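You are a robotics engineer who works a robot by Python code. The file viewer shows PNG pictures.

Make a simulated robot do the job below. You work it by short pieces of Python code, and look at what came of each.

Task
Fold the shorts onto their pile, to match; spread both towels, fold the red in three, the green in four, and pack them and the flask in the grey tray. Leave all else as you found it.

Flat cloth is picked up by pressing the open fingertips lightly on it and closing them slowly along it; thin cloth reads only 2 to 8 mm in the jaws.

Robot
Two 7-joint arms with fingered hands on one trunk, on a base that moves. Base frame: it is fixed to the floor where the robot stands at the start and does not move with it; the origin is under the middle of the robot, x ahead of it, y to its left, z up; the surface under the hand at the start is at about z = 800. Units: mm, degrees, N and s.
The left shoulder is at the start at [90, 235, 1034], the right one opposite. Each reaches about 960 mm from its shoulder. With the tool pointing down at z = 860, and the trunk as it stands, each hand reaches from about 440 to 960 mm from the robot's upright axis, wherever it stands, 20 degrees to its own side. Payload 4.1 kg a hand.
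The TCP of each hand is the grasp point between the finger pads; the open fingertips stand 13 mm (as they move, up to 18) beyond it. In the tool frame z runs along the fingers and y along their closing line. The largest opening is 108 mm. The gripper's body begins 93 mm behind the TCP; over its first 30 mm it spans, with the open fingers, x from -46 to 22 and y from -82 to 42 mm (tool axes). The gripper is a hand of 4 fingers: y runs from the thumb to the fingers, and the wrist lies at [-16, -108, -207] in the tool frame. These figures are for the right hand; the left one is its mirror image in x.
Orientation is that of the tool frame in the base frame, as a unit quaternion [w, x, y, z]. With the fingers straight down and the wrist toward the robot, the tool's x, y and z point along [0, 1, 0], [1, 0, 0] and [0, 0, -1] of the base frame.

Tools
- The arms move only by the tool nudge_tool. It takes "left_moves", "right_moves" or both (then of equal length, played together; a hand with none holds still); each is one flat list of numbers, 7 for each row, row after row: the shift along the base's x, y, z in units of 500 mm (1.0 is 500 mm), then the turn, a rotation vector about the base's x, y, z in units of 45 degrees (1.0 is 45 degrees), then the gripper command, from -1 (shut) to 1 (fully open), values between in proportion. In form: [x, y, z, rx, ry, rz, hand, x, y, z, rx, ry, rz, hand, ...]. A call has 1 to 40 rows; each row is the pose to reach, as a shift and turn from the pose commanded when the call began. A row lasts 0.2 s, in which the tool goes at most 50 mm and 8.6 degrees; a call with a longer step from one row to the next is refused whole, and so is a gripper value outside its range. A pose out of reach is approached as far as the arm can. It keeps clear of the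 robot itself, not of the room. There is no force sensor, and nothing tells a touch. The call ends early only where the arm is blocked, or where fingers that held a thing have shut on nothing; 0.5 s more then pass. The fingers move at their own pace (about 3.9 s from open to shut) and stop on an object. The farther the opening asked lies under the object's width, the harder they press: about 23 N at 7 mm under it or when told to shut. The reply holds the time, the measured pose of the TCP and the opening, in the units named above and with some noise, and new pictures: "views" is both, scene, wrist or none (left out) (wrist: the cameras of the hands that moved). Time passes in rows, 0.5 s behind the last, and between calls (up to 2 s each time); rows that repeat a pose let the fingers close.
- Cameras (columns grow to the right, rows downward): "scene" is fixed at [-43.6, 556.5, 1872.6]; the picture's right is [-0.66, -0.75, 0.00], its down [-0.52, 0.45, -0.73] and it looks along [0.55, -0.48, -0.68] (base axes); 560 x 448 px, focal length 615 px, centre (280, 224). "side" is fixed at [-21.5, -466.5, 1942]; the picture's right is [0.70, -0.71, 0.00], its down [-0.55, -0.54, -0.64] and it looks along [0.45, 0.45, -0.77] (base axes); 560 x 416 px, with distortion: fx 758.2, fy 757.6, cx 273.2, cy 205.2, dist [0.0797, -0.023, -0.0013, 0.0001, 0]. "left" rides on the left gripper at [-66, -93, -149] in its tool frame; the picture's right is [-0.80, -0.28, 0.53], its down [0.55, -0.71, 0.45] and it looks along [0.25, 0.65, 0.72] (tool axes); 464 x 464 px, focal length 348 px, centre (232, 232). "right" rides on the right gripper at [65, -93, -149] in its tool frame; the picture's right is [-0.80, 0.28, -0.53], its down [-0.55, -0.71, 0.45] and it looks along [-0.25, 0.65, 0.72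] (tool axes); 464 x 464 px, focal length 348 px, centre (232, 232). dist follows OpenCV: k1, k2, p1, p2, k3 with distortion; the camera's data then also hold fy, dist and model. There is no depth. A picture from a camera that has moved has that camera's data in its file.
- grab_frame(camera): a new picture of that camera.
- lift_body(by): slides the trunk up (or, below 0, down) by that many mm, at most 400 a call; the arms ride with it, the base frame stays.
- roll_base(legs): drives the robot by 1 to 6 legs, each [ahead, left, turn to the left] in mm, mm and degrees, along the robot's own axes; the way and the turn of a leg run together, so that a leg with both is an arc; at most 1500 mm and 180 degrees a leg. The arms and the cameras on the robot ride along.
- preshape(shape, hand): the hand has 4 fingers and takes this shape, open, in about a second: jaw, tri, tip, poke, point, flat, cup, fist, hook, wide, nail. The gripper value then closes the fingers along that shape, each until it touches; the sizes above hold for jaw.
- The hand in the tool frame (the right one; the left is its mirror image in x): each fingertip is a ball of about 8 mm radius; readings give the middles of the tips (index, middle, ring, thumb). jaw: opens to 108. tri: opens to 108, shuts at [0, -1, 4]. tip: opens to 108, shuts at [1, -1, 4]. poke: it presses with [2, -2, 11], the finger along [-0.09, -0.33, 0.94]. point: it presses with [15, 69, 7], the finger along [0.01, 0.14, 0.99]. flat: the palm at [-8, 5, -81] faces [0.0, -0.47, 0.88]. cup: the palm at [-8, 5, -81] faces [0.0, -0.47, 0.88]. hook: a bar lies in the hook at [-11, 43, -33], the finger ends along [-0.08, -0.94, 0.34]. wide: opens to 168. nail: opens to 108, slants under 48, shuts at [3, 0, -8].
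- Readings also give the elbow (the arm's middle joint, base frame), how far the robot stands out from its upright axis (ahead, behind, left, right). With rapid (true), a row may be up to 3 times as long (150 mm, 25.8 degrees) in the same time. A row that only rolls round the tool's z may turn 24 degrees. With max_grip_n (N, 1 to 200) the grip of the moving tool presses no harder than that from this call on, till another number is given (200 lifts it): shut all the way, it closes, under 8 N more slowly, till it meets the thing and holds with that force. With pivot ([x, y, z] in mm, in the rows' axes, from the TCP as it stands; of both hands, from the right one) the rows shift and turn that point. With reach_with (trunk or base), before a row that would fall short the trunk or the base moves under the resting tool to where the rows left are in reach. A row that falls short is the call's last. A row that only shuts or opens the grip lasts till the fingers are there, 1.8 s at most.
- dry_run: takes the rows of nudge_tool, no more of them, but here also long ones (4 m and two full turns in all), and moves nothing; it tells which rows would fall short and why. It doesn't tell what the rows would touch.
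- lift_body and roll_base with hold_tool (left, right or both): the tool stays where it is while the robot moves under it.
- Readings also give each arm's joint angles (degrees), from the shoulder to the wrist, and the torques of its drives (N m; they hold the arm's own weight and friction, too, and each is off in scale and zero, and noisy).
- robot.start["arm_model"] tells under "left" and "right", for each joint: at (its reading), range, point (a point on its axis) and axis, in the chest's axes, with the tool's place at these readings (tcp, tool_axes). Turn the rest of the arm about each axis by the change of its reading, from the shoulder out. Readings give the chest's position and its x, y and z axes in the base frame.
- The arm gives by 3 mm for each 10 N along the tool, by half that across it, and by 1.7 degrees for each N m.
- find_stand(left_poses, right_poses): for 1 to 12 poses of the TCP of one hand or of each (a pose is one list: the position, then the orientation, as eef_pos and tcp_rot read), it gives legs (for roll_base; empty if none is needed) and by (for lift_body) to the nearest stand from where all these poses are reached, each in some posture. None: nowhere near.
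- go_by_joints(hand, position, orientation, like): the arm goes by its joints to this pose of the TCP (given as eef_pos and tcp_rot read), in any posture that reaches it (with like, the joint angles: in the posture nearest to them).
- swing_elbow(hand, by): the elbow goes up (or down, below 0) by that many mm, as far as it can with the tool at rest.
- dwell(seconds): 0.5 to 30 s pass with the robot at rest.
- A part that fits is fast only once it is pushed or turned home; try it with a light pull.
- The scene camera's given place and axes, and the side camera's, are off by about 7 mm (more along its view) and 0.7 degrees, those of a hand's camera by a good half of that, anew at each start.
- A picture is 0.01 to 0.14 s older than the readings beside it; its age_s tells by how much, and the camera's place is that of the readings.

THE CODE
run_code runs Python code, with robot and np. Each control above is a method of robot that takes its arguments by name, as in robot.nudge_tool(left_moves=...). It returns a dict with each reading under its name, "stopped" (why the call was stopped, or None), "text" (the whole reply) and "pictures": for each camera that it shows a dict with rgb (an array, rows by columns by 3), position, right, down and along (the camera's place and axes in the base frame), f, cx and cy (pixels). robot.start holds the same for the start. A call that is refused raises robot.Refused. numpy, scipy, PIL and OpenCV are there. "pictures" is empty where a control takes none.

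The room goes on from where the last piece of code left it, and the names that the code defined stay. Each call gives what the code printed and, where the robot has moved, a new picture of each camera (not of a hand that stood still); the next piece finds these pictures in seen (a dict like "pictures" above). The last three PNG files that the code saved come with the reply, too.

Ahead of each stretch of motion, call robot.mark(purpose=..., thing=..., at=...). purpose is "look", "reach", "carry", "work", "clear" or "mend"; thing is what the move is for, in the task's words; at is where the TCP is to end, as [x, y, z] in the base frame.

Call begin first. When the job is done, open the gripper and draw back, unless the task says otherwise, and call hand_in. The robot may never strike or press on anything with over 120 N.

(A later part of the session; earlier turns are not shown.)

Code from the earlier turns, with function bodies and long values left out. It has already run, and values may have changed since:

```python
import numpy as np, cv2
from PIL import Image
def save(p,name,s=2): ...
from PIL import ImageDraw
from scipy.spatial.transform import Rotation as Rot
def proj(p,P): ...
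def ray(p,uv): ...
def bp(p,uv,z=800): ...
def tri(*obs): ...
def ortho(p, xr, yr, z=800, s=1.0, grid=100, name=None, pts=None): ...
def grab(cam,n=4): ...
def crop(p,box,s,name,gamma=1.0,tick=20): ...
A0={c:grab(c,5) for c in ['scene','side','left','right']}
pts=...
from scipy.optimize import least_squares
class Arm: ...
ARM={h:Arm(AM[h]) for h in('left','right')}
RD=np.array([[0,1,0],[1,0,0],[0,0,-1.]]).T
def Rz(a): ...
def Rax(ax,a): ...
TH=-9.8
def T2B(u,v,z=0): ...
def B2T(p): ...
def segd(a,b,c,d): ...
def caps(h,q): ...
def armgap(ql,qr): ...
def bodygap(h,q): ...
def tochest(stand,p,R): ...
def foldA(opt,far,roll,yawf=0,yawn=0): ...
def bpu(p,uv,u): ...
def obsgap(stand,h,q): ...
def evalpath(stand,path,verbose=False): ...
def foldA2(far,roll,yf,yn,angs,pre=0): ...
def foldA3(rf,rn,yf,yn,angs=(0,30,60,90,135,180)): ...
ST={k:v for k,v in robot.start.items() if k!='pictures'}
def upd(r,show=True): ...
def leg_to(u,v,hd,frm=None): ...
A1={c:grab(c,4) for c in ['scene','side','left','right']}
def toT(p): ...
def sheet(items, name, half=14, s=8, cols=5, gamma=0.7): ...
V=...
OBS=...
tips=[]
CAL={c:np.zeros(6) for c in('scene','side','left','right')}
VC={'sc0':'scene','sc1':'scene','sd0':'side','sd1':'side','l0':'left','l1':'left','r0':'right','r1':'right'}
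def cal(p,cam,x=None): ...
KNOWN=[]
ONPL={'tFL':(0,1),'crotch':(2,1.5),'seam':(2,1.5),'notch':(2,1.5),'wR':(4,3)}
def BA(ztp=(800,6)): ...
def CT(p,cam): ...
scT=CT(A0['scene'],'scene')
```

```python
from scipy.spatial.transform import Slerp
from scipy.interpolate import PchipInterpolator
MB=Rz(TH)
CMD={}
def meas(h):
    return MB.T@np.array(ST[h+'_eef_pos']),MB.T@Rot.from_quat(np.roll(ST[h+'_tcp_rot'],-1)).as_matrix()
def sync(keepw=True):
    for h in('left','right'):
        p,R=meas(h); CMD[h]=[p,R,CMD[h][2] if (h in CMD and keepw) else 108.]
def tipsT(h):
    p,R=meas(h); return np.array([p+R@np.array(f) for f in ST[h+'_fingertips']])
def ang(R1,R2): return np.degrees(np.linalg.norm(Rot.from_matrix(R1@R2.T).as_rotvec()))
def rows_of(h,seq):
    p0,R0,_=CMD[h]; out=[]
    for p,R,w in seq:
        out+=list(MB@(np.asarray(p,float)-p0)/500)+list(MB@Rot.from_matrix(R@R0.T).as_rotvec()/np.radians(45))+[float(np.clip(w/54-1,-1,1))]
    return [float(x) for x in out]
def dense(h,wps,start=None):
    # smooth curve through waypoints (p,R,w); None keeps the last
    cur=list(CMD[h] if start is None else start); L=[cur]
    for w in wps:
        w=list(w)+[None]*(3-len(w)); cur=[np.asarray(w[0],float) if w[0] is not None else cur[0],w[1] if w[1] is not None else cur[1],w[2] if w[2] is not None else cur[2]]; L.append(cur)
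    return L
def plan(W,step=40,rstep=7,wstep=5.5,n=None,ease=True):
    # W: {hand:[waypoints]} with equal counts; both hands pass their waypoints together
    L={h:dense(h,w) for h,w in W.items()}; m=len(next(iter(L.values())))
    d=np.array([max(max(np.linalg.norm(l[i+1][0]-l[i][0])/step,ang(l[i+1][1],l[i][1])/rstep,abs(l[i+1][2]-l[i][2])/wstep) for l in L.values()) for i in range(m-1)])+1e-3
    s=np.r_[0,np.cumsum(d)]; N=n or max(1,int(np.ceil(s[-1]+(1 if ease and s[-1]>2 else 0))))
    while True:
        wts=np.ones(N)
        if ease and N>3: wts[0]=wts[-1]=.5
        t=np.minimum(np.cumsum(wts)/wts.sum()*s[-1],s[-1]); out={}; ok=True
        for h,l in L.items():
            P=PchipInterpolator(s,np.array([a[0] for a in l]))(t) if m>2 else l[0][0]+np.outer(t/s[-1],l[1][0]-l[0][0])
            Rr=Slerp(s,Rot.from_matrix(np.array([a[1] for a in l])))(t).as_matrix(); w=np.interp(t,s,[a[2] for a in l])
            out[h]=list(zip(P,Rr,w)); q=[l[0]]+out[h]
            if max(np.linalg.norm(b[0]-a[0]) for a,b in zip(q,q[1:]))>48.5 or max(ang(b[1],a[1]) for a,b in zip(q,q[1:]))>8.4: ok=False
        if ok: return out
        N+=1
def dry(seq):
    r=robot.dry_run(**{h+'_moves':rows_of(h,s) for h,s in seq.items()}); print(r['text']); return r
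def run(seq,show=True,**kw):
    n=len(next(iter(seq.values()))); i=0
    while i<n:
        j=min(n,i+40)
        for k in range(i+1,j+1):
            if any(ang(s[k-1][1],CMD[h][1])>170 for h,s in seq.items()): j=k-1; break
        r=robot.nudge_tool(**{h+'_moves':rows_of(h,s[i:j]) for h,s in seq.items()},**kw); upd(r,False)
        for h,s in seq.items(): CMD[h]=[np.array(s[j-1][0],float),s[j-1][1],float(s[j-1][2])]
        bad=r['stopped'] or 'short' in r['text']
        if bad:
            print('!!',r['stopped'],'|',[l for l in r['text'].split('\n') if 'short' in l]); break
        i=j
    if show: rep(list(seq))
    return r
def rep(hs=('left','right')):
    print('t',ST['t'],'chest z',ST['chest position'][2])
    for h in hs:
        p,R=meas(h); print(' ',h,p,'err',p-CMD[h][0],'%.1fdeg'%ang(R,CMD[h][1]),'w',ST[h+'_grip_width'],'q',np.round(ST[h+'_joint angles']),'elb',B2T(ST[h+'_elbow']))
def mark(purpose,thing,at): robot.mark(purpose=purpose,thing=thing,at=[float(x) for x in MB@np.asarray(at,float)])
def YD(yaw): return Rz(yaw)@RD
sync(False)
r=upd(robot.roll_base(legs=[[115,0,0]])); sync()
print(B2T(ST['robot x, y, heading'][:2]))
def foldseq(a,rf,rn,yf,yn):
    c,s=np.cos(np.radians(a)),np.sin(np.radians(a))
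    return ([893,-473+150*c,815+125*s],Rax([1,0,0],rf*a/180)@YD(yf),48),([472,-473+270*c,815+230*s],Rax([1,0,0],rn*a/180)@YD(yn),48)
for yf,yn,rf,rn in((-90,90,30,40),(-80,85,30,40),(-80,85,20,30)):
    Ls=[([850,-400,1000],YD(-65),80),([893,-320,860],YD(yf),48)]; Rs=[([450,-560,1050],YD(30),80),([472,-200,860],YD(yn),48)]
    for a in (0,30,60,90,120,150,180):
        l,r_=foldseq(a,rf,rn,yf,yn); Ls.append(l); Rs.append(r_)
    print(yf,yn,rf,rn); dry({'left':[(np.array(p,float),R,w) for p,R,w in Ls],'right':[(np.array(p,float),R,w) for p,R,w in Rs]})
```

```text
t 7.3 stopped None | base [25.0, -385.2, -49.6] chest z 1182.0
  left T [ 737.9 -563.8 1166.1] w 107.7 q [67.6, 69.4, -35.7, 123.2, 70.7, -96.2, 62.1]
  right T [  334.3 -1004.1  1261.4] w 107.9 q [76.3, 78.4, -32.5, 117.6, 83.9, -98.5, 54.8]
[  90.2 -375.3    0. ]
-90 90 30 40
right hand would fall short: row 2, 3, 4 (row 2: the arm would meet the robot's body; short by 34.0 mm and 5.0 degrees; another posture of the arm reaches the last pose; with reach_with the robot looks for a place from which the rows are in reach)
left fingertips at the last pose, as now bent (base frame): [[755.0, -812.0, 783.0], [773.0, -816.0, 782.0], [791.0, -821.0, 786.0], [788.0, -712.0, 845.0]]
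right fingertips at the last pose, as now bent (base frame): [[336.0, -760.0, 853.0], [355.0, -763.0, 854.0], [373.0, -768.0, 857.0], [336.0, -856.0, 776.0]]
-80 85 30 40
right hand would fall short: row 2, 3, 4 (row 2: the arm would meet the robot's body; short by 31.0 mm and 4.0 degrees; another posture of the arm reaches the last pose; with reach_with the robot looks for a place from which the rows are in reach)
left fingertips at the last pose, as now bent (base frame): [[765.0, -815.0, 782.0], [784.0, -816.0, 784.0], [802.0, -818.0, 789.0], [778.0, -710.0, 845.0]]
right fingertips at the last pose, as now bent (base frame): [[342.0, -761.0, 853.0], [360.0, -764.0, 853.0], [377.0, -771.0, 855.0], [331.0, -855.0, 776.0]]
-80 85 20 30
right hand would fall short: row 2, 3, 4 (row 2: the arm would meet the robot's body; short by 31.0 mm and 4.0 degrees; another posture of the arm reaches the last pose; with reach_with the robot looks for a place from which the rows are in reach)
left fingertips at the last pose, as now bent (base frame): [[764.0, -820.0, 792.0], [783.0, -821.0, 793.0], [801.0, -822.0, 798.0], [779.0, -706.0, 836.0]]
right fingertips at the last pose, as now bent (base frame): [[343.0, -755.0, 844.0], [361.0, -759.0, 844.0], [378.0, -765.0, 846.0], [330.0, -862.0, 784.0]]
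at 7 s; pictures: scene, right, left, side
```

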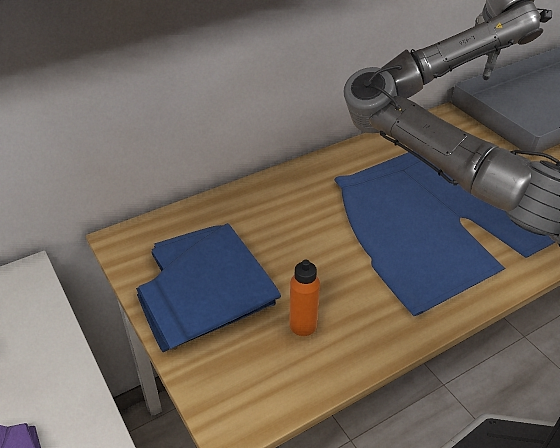

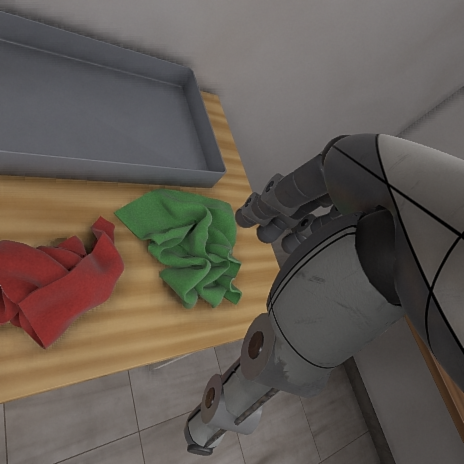

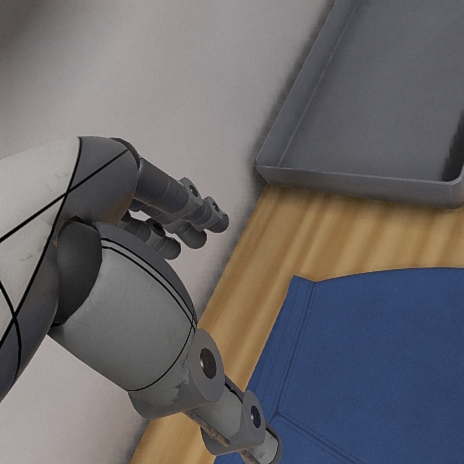

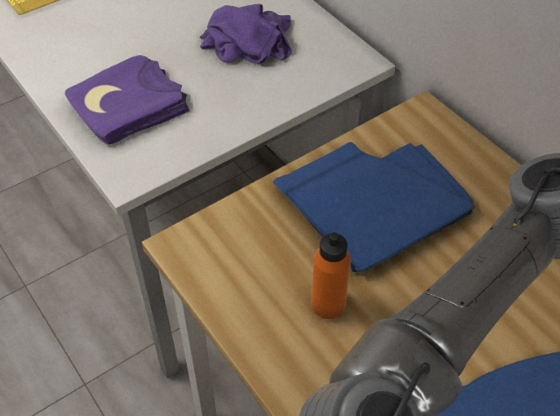

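```python
def dryq(seq):
    r=robot.dry_run(**{h+'_moves':rows_of(h,s) for h,s in seq.items()})
    return ' | '.join(l[:150] for l in r['text'].split('\n') if 'fingertips' not in l)
def virt(seq,du=0,dv=0,dh=0,dz=0):
    # the same poses as seen if the base stood shifted by du,dv and turned by dh
    c=B2T(ST['robot x, y, heading'][:2]); M=Rz(-dh)
    return {h:[(M@(np.array(p,float)-c-[du,dv,dz])+c,M@R,w) for p,R,w in s] for h,s in seq.items()}
def seqA(yf,yn,rf,rn):
    Ls=[([850,-400,1000],YD(-65),80),([893,-320,860],YD(yf),48)]; Rs=[([500,-560,1050],YD(20),80),([472,-200,860],YD(yn),48)]
    for a in (0,30,60,90,120,150,180):
        l,r_=foldseq(a,rf,rn,yf,yn); Ls.append(l); Rs.append(r_)
    return {'left':Ls,'right':Rs}
for yn in (75,60): print(yn,dryq(virt(seqA(-85,yn,30,40))))
for kw in (dict(dv=40),dict(dv=70),dict(dh=10),dict(dh=10,dv=30),dict(du=-30),dict(dz=-60),dict(dz=60),dict(du=-20,dv=40)):
    print(kw,dryq(virt(seqA(-85,85,30,40),**kw)))
```

```text
75 right hand would fall short: row 2, 3, 4 (row 2: the arm would meet the robot's body; short by 33.0 mm and 4.0 degrees; another posture of the arm rea
60 right hand would fall short: row 2, 3 (row 2: the arm would meet the robot's body; short by 33.0 mm and 3.0 degrees; another posture of the arm reache
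{'dv': 40} left hand would fall short: row 9 (row 9: the arm is stretched; short by 11.0 mm and 1.0 degrees; the last pose is in reach with the trunk moved by -5
{'dv': 70} left hand would fall short: row 9 (row 9: the arm is stretched; short by 45.0 mm and 4.0 degrees; no clear posture reaches the last pose from here; it
{'dh': 10} left hand would fall short: row 9 (row 9: the arm is stretched; short by 50.0 mm and 3.0 degrees; no clear posture reaches the last pose from here; it
{'dh': 10, 'dv': 30} left hand would fall short: row 8, 9 (row 8: the arm is stretched; short by 14.0 mm and 1.0 degrees; no clear posture reaches the last pose from here;
{'du': -30} left hand would fall short: row 9 (row 9: the arm is stretched; short by 19.0 mm and 1.0 degrees; the last pose is in reach with the trunk moved by -1 | right hand would fall short: row 2, 3, 4 (row 2: the arm would meet the robot's body; short by 45.0 mm and 7.0 degrees; another posture of the arm rea
{'dz': -60} right hand would fall short: row 2, 3, 4 (row 2: the arm would meet the robot's body; short by 34.0 mm and 5.0 degrees; another posture of the arm rea
{'dz': 60} right hand would fall short: row 2, 3, 4 (row 2: the arm would meet the robot's body; short by 34.0 mm and 5.0 degrees; another posture of the arm rea
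{'du': -20, 'dv': 40} left hand would fall short: row 9 (row 9: the arm is stretched; short by 44.0 mm and 4.0 degrees; no clear posture reaches the last pose from here; it
at 7 s; pictures: scene, side
```

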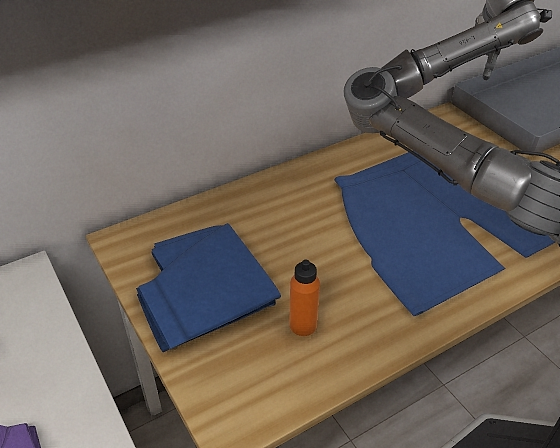

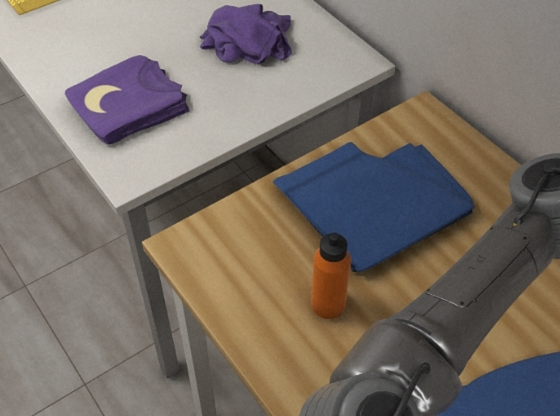

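```python
for yn in (100,115): print(yn,dryq(virt(seqA(-85,yn,30,40))))
for kw in (dict(dv=45,dz=-50),dict(dv=45,du=20),dict(dv=30,du=20),dict(dv=55,du=25),dict(dv=55,du=25,dz=-40),dict(dv=20,du=30),dict(dh=6),dict(dh=6,du=20),dict(dh=8,du=25,dv=10)):
    print(kw,dryq(virt(seqA(-85,90,28,40),**kw)))
```

```text
100 right hand would fall short: row 2, 3, 4 (row 2: the arm would meet the robot's body; short by 41.0 mm and 8.0 degrees; another posture of the arm rea
115 right hand would fall short: row 2, 3, 4 (row 2: the arm would meet the robot's body; short by 57.0 mm and 13.0 degrees; another posture of the arm re
{'dv': 45, 'dz': -50} every row is in reach
{'dv': 45, 'du': 20} every row is in reach
{'dv': 30, 'du': 20} every row is in reach
{'dv': 55, 'du': 25} every row is in reach
{'dv': 55, 'du': 25, 'dz': -40} every row is in reach
{'dv': 20, 'du': 30} right hand would fall short: row 2 (row 2: the arm would meet the robot's body; short by 11.0 mm and 2.0 degrees; another posture of the arm reaches t
{'dh': 6} left hand would fall short: row 9 (row 9: the arm is stretched; short by 9.0 mm and 1.0 degrees; the last pose is in reach with the trunk moved by -50
{'dh': 6, 'du': 20} every row is in reach
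{'dh': 8, 'du': 25, 'dv': 10} right hand would fall short: row 2 (row 2: the arm would meet the robot's body; short by 79.0 mm and 14.0 degrees; another posture of the arm reaches
at 7 s; pictures: scene, side
```

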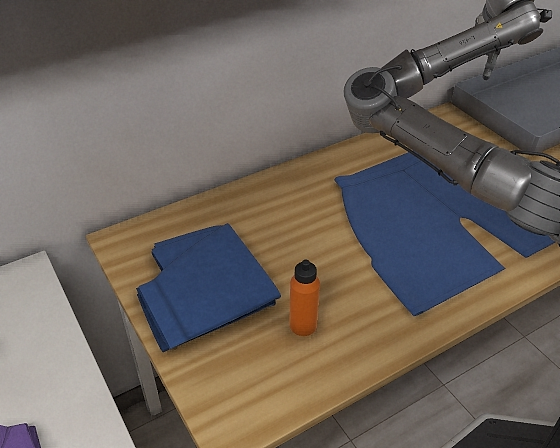

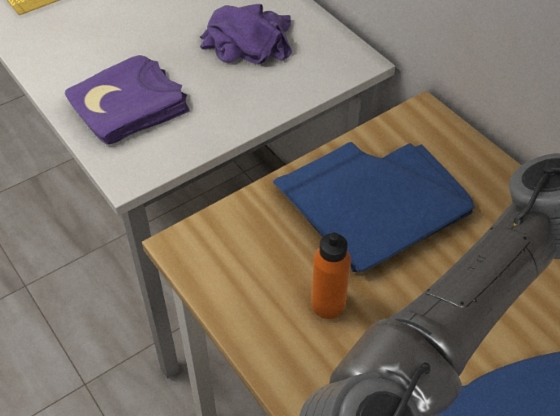

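```python
mark('reach','shorts',[893,-320,850])
r=upd(robot.roll_base(legs=[leg_to(110,-330,-40)]),False); sync()
print(B2T(ST['robot x, y, heading'][:2]),ST['robot x, y, heading'])
A2={c:grab(c,3) for c in ['left','right']}
seq=plan({'left':[([860,-400,1010],YD(-68),70),([895,-318,850],YD(-88),48)],'right':[([490,-520,1040],YD(30),70),([472,-200,850],YD(90),48)]})
print(len(seq['left'])); t=dryq(seq); print(t)
if 'every row' in t:
    r=run(seq); print(ST['left_fingertips'],ST['right_fingertips']); print(tipsT('left'),tipsT('right'))
```

```text
[ 110.4 -331.5    0. ] [52.4, -345.5, -49.9]
24
every row is in reach
t 14.9 chest z 1181.8
  left [ 894.1 -316.4  851.4] err [-0.9  1.6  1.4] 0.2deg w 48.5 q [ 23.  76. -25.  92. 101. -58. -40.] elb [ 638.8    8.9 1106. ]
  right [ 471.1 -199.3  850.4] err [-0.9  0.7  0.4] 0.1deg w 48.1 q [ 87. -10. -90. 105.  74. -42.   3.] elb [ 400.  -635.2 1125. ]
[[-7.9, 31.2, 4.6], [10.3, 32.0, 4.0], [27.4, 32.4, 0.8], [3.2, -32.4, 2.2]] [[8.0, 31.4, 4.5], [-10.1, 31.6, 4.0], [-26.9, 32.8, 0.1], [-3.2, -31.6, 2.2]]
[[ 887.3 -347.9  846.8]
 [ 905.5 -348.   847.3]
 [ 922.6 -347.9  850.5]
 [ 896.2 -283.9  849.3]] [[ 463.1 -167.9  846. ]
 [ 481.2 -167.7  846.5]
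 [ 498.  -166.5  850.4]
 [ 474.3 -230.9  848.1]]
at 15 s; pictures: scene, right, left, side
```

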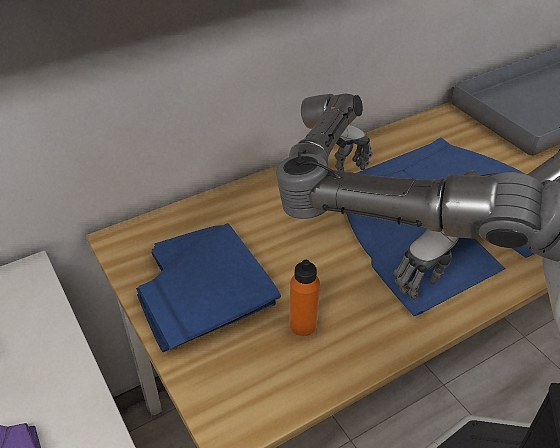

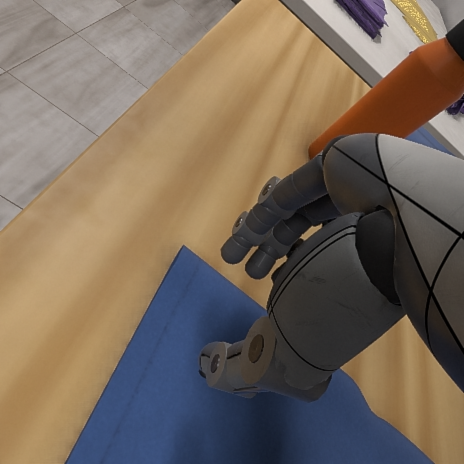

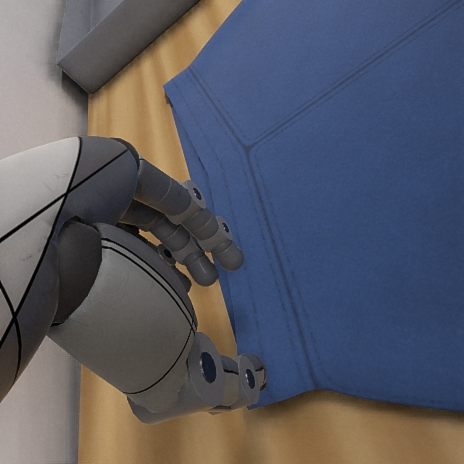

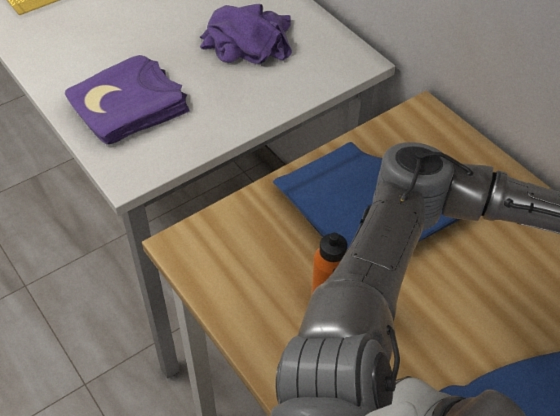

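```python
A3={c:grab(c,4) for c in ['left','right','scene']}
def G(p,g=0.7):
    q=dict(p); q['rgb']=(255*(p['rgb']/255.)**g).astype(np.uint8); return q
ortho(G(CT(A3['left'],'left')),(760,1000),(-520,-200),z=803,s=3,grid=20,name='o1.png',pts=tipsT('left'))
ortho(G(CT(A3['right'],'right')),(400,640),(-360,-100),z=802,s=3,grid=20,name='o2.png',pts=tipsT('right'))
crop(A3['left'],(140,60,400,440),2.8,'c1.png',0.6)
print(bp(CT(A3['right'],'right'),(183.5,244.5),802))
print(tri((CT(A3['right'],'right'),(183.5,244.5)),(scT,(414.5,316))))
print(tri((CT(A3['left'],'left'),(252,148)),(scT,(403.5,170)),(CT(A1['left'],'left'),(252,340))))
```

```text
[ 444.7 -152.9  802. ]
(array([ 441.8, -157. ,  806.4]), [2.1, 2.1])
(array([ 853.1, -471.9,  806.6]), [2.2, 1.3, 1.3])
at 15 s; pictures: o1.png, o2.png, c1.png
```

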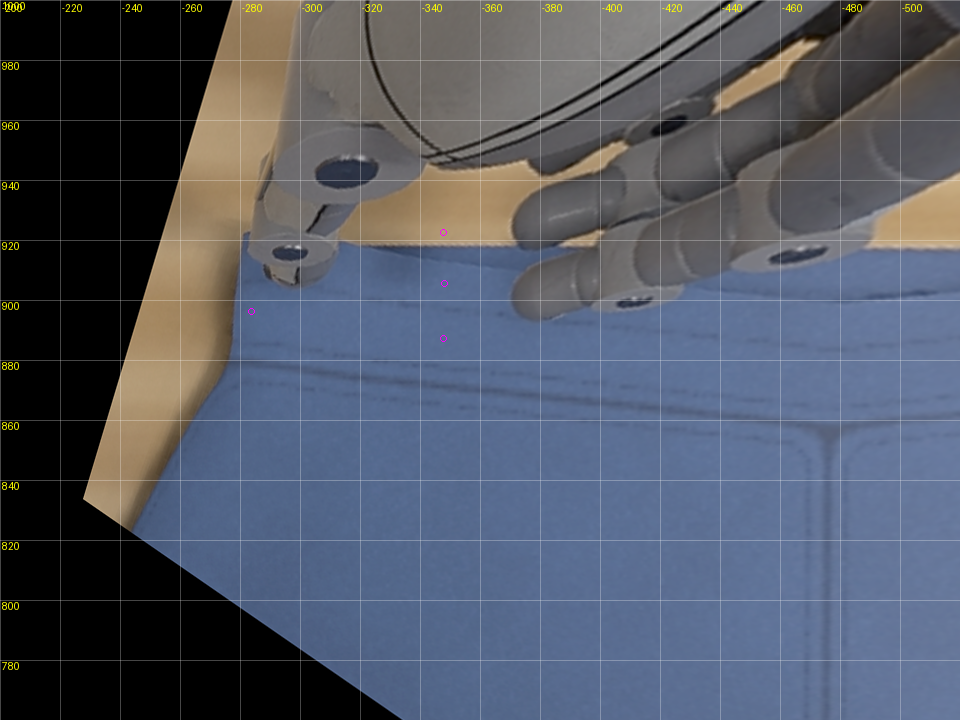

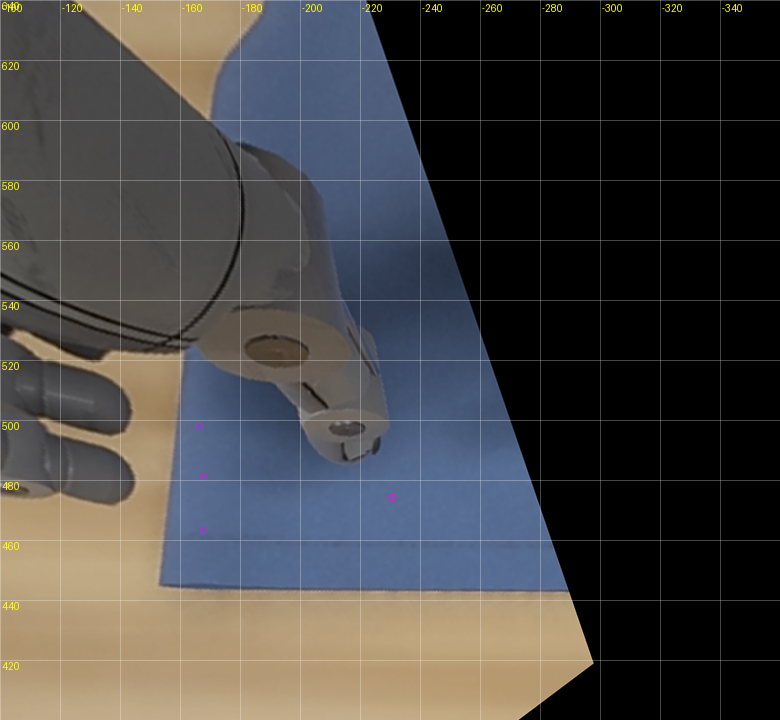

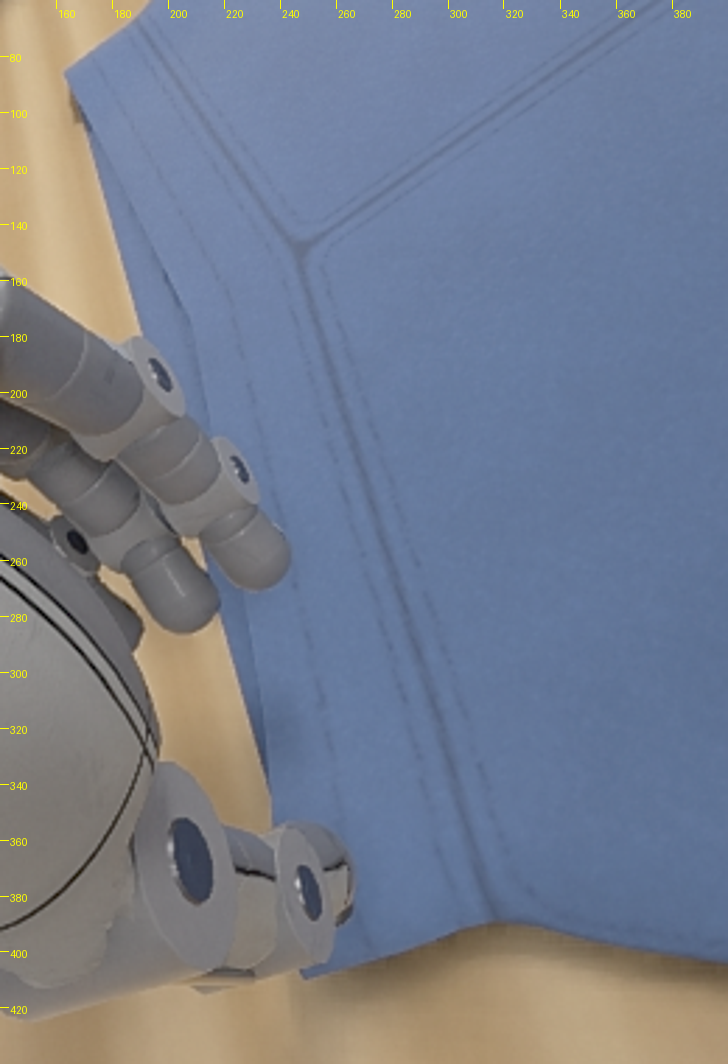

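```python
def tq(h): return np.array(ST[h+'_joint torques'])
def force(h):
    # least-squares end force from the drive torques (includes gravity: use differences)
    q=np.radians(ST[h+'_joint angles']); x,R,pts,ax=ARM[h].fk(q); J=np.cross(ax,x-pts)/1000
    C=MB.T@np.array(ST['chest axes']).T
    return C@np.linalg.lstsq(J,tq(h),rcond=None)[0]
def st(hs=('left','right')):
    for h in hs:
        p,R=meas(h); print(' ',h,'cmd z %.1f'%CMD[h][0][2],'err',p-CMD[h][0],'w',ST[h+'_grip_width'],'tipz',[f[2] for f in ST[h+'_fingertips']],'F',force(h))
st()
r=run(plan({'left':[([891,-319,822],)],'right':[([469,-199,822],)]},step=12),show=False); st()
for z in (817,814):
    r=run(plan({'left':[([891,-319,z-1],)],'right':[([469,-199,z],)]}),show=False); st()
```

```text
left cmd z 850.0 err [-0.9  1.6  1.4] w 48.5 tipz [4.6, 4.0, 0.8, 2.2] F [-5.8 12.3 35.4]
  right cmd z 850.0 err [-0.9  0.7  0.4] w 48.1 tipz [4.5, 4.0, 0.1, 2.2] F [ -2.8 -13.3  36.3]
  left cmd z 822.0 err [-0.8  1.4  1.3] w 48.5 tipz [4.6, 4.0, 0.8, 2.2] F [-6.5 12.8 37. ]
  right cmd z 822.0 err [-1.1  1.3  1. ] w 48.1 tipz [4.5, 4.0, 0.1, 2.2] F [ -4.  -16.3  39.1]
  left cmd z 816.0 err [-1.5  1.5  1. ] w 48.5 tipz [4.6, 4.0, 0.8, 2.2] F [-6.1 12.8 36.3]
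  right cmd z 817.0 err [-0.8  0.9  1. ] w 48.1 tipz [4.5, 4.0, 0.1, 2.2] F [ -4.1 -15.2  38.4]
  left cmd z 813.0 err [-1.5  1.1  2.5] w 48.7 tipz [4.6, 4.0, 0.8, 2.2] F [-4.7 11.2 32.5]
  right cmd z 814.0 err [-1.2  0.7  1.5] w 48.1 tipz [4.5, 4.0, 0.1, 2.2] F [ -3.1 -14.3  37.3]
at 17 s; pictures: scene, right, left, side
```

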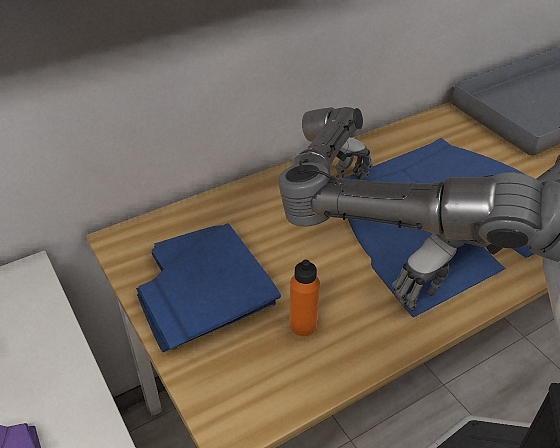

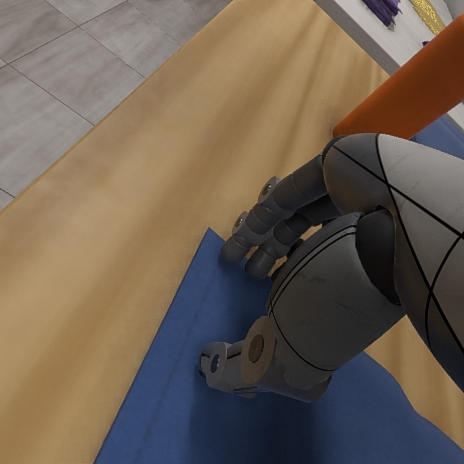

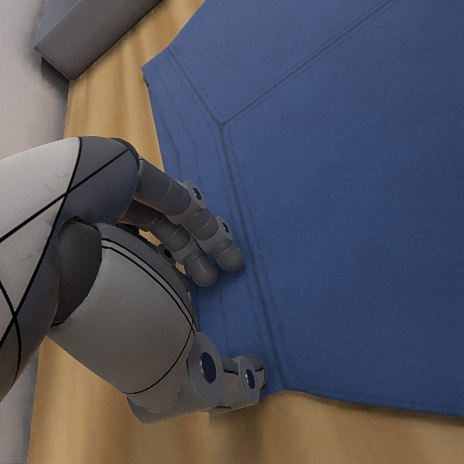

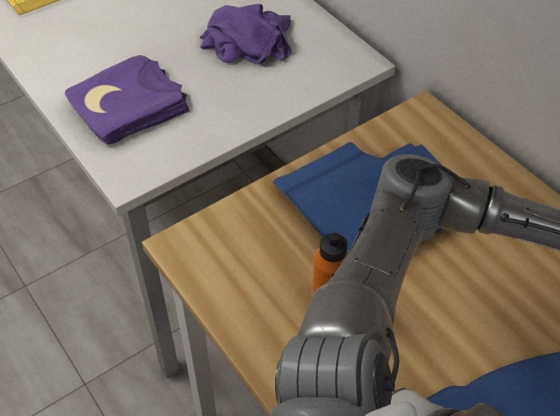

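```python
def pinchseq(h,z,keep=0,wend=0,dw=4.4,frac=1.0):
    # keep: +1 fingers stay put, -1 thumb stays put, 0 both move
    p,R,w=CMD[h]; n=int(np.ceil((w-wend)/dw)); out=[]
    for i in range(1,n+1):
        wi=w+(wend-w)*i/n; q=p+R[:,1]*keep*frac*(w-max(wi,6))/2; q[2]=z; out.append((q,R,wi))
    return out+[out[-1]]*2
mark('work','shorts',[891,-340,812.5])
r=run({'left':pinchseq('left',812.5,+1),'right':pinchseq('right',812.5,-1)}); st()
P1={c:grab(c,2) for c in('left','right')}
crop(P1['left'],(120,170,380,430),3,'c1.png',0.6); crop(P1['right'],(100,170,360,430),3,'c2.png',0.6)
print(ST['left_fingertips'],ST['right_fingertips'])
```

```text
t 21.7 chest z 1181.8
  left [ 890.3 -338.4  815.7] err [-1.4  1.6  3.2] 0.1deg w 0.0 q [ 24.  72. -28.  91.  97. -56. -39.] elb [ 641.9   -8.9 1079. ]
  right [ 467.7 -218.9  814.7] err [-1.3  1.1  2.2] 0.2deg w 0.0 q [ 83.  -8. -94. 105.  71. -40.   2.] elb [ 392.3 -649.7 1105. ]
  left cmd z 812.5 err [-1.4  1.6  3.2] w 0.0 tipz [5.2, 3.0, -1.1, 3.5] F [-4.   9.4 31.2]
  right cmd z 812.5 err [-1.3  1.1  2.2] w 0.0 tipz [5.1, 2.4, 0.8, 3.7] F [ -4.9 -16.2  35.9]
[[-7.8, 6.3, 5.2], [10.2, 0.2, 3.0], [26.8, 0.3, -1.1], [-2.0, -0.6, 3.5]] [[11.6, 5.2, 5.1], [-10.2, -2.2, 2.4], [-28.5, -0.2, 0.8], [1.4, 0.1, 3.7]]
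at 22 s; pictures: scene, right, left, side, c1.png, c2.png
```

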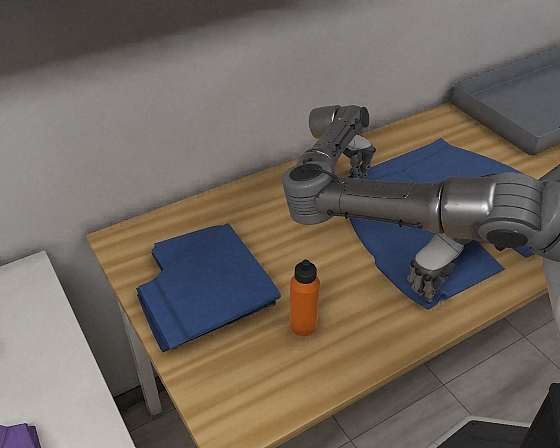

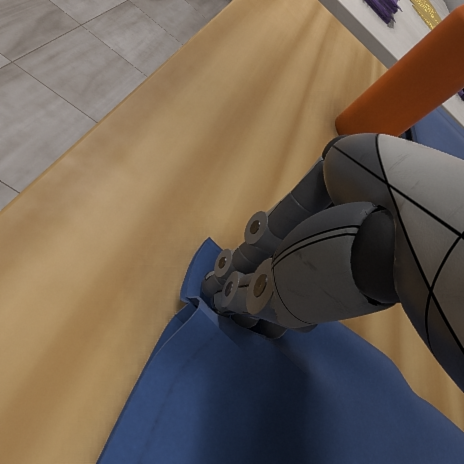

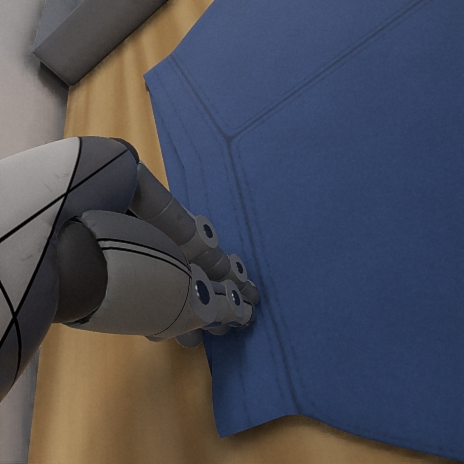

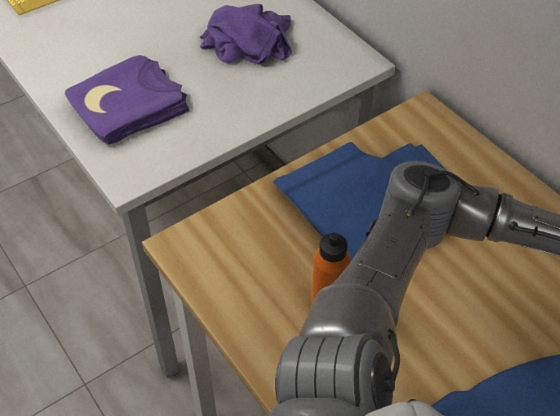

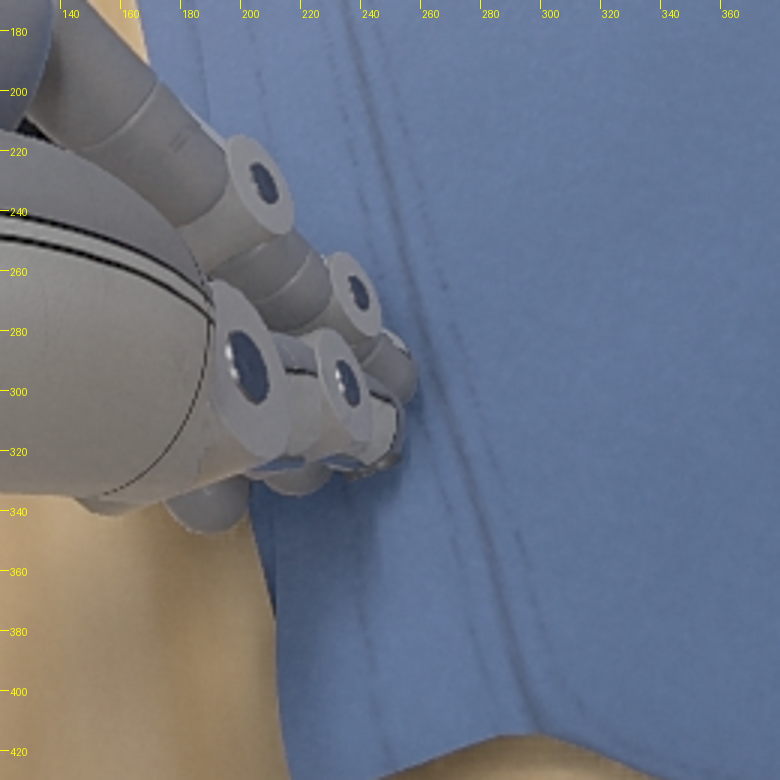

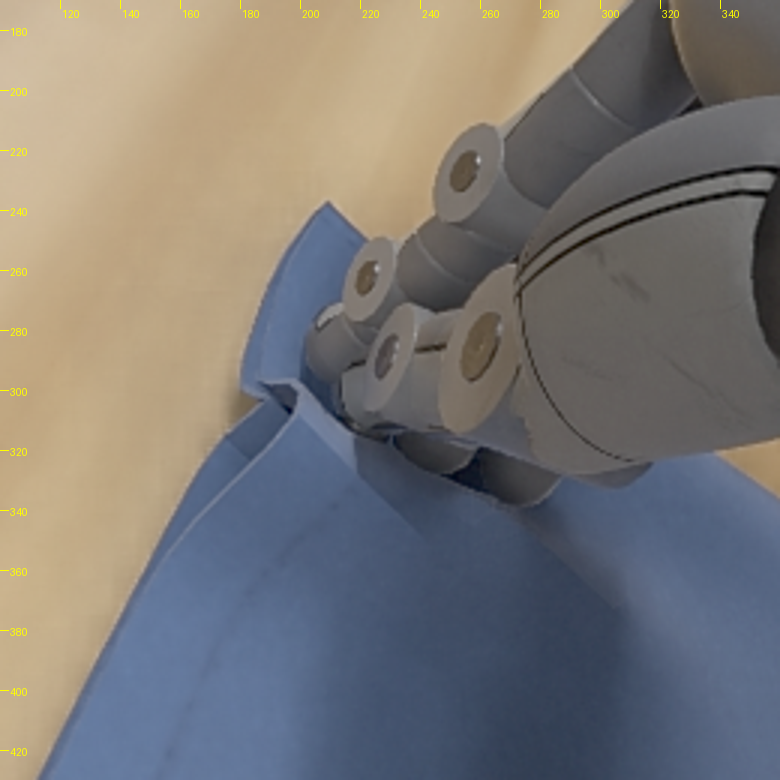

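```python
def TD(yaw,tilt=3.0):
    # tool down with the thumb side lowered by tilt degrees
    return YD(yaw)@Rax([1,0,0],-tilt)
print((TD(0)@np.array([0,-31,2.2]))[2],(TD(0)@np.array([0,31,4.5]))[2])
mark('mend','shorts',[891,-322,828])
seq=plan({'left':[([891,-339,824],TD(-88),10),([891,-323,828],TD(-88),56)],'right':[([469,-219,826],TD(90),10),([469,-204,828],TD(90),56)]})
r=run(seq); st(); print(tipsT('left'),tipsT('right'))
P1={c:grab(c,3) for c in('left','right')}
ortho(G(CT(P1['left'],'left')),(760,1000),(-520,-200),z=806,s=3,grid=20,name='o1.png',pts=tipsT('left'))
ortho(G(CT(P1['right'],'right')),(400,640),(-360,-100),z=805,s=3,grid=20,name='o2.png',pts=tipsT('right'))
```

```text
-3.8193996199913216 -2.8714182628643234
t 24.6 chest z 1181.8
  left [ 889.9 -321.7  828.9] err [-1.1  1.3  0.9] 0.5deg w 35.7 q [ 20.  74. -24.  91. 102. -56. -43.] elb [ 632.7    8.8 1087. ]
  right [ 467.7 -202.7  829.4] err [-1.3  1.3  1.4] 0.1deg w 36.3 q [ 83.  -8. -93. 105.  71. -39.   2.] elb [ 392.  -647.7 1102. ]
  left cmd z 828.0 err [-1.1  1.3  0.9] w 35.7 tipz [4.6, 4.4, 0.5, 2.7] F [-4.9 12.  34.6]
  right cmd z 828.0 err [-1.3  1.3  1.4] w 36.3 tipz [3.3, 3.9, -0.5, 2.4] F [ -3.7 -15.5  38.1]
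[[ 881.5 -349.9  825.8]
 [ 901.1 -348.8  825.9]
 [ 917.4 -350.2  829.7]
 [ 890.8 -294.   824.7]] [[ 458.8 -174.7  827.6]
 [ 476.4 -174.7  827. ]
 [ 495.5 -174.4  831.4]
 [ 470.1 -230.9  825.5]]
at 25 s; pictures: scene, right, left, side, o1.png, o2.png
```

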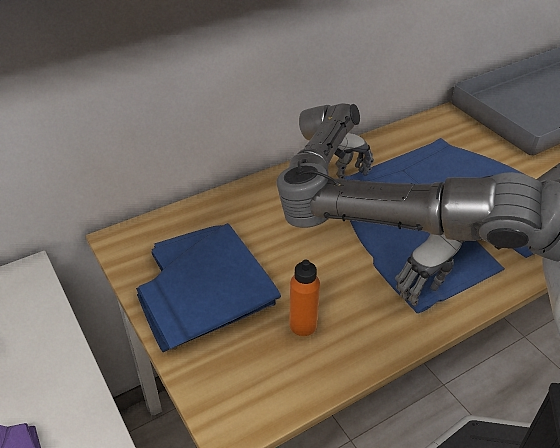

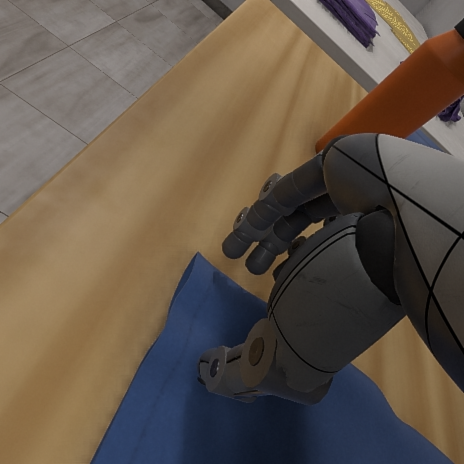

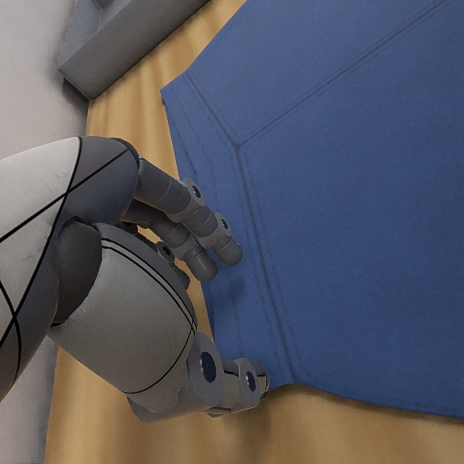

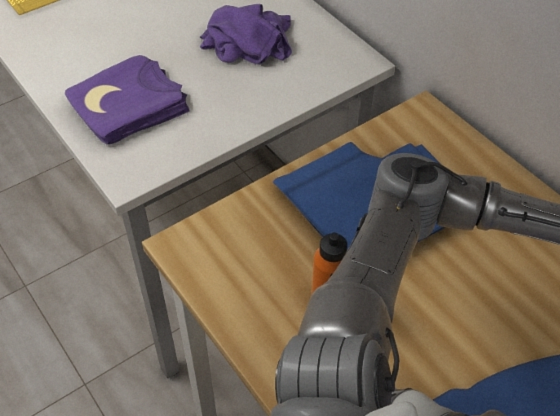

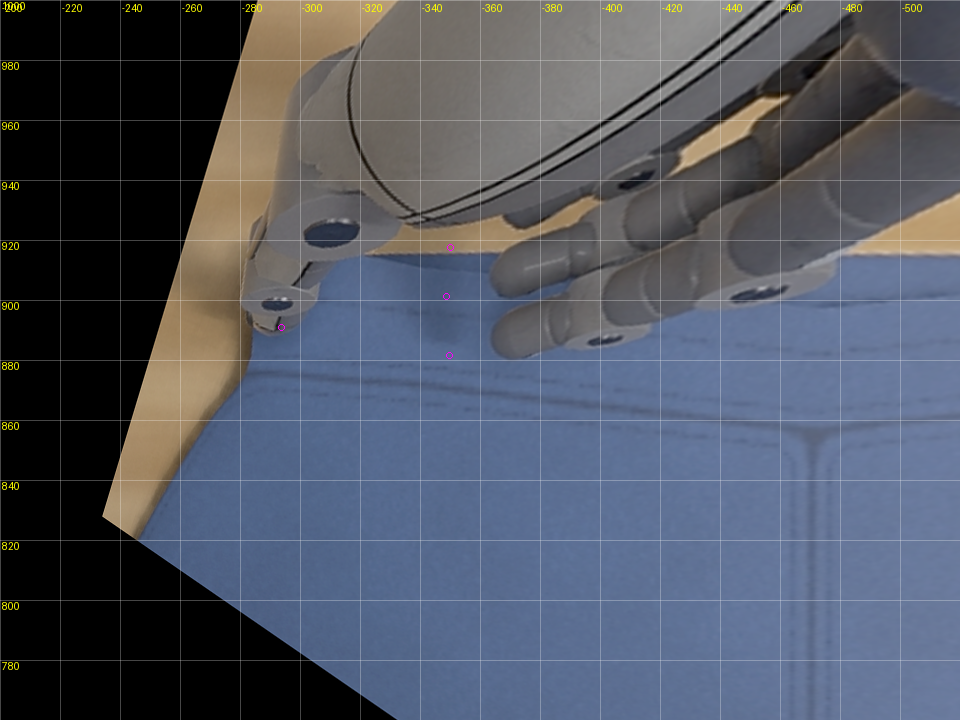

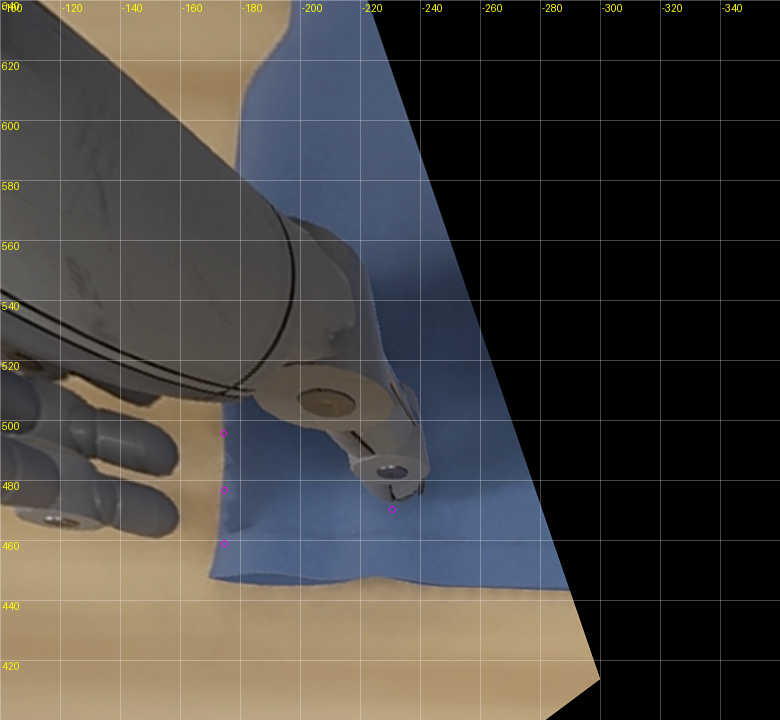

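```python
mark('mend','shorts',[891,-330,811])
r=run(plan({'left':[([891,-330,822],),([891,-330,811],)],'right':[([470,-221,822],),([470,-221,811],)]},step=8),show=False); st(); print(tipsT('left'),tipsT('right'))
mark('work','shorts',[891,-355,811])
r=run({'left':pinchseq('left',811,+1,wend=14,dw=4),'right':pinchseq('right',811,-1,wend=14,dw=4)}); st()
P1={c:grab(c,2) for c in('left','right')}
crop(P1['left'],(120,170,380,430),3,'c1.png',0.6); crop(P1['right'],(100,170,360,430),3,'c2.png',0.6)
print(tipsT('left'),tipsT('right'))
```

```text
left cmd z 811.0 err [-1.1  0.9  4.8] w 53.8 tipz [5.3, 3.8, 0.2, 3.0] F [-3.8 11.2 28.9]
  right cmd z 811.0 err [-1.4  1.4  4.4] w 55.4 tipz [4.4, 3.5, -0.7, 3.0] F [ -2.9 -14.1  30.7]
[[ 882.2 -364.6  812.2]
 [ 902.  -365.   813.7]
 [ 918.  -364.2  817.2]
 [ 893.1 -292.9  811. ]] [[ 459.9 -184.4  812.7]
 [ 478.  -184.4  813.6]
 [ 497.  -183.6  817.9]
 [ 471.4 -255.   810.7]]
t 29.4 chest z 1181.9
  left [ 890.5 -349.5  814. ] err [-1.2  1.4  3. ] 0.0deg w 13.9 q [ 23.  70. -26.  90.  98. -55. -41.] elb [ 639.1  -10.4 1070. ]
  right [ 468.7 -240.4  813.3] err [-1.3  1.5  2.3] 0.3deg w 12.8 q [ 81.  -4. -95. 107.  72. -37.  -1.] elb [ 382.1 -678.9 1097. ]
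  left cmd z 811.0 err [-1.2  1.4  3. ] w 13.9 tipz [2.7, 2.6, 0.1, 0.4] F [-4.5 12.  31.2]
  right cmd z 811.0 err [-1.3  1.5  2.3] w 12.8 tipz [2.8, 3.2, 0.3, 1.0] F [ -4.1 -18.   37.1]
[[ 882.6 -362.1  811.9]
 [ 901.5 -363.1  812.1]
 [ 918.2 -359.6  814.5]
 [ 888.1 -342.7  813.2]] [[ 460.7 -228.3  811.2]
 [ 477.7 -227.1  810.9]
 [ 495.3 -231.3  813.5]
 [ 466.7 -246.   812. ]]
at 30 s; pictures: scene, right, left, side, c1.png, c2.png
```

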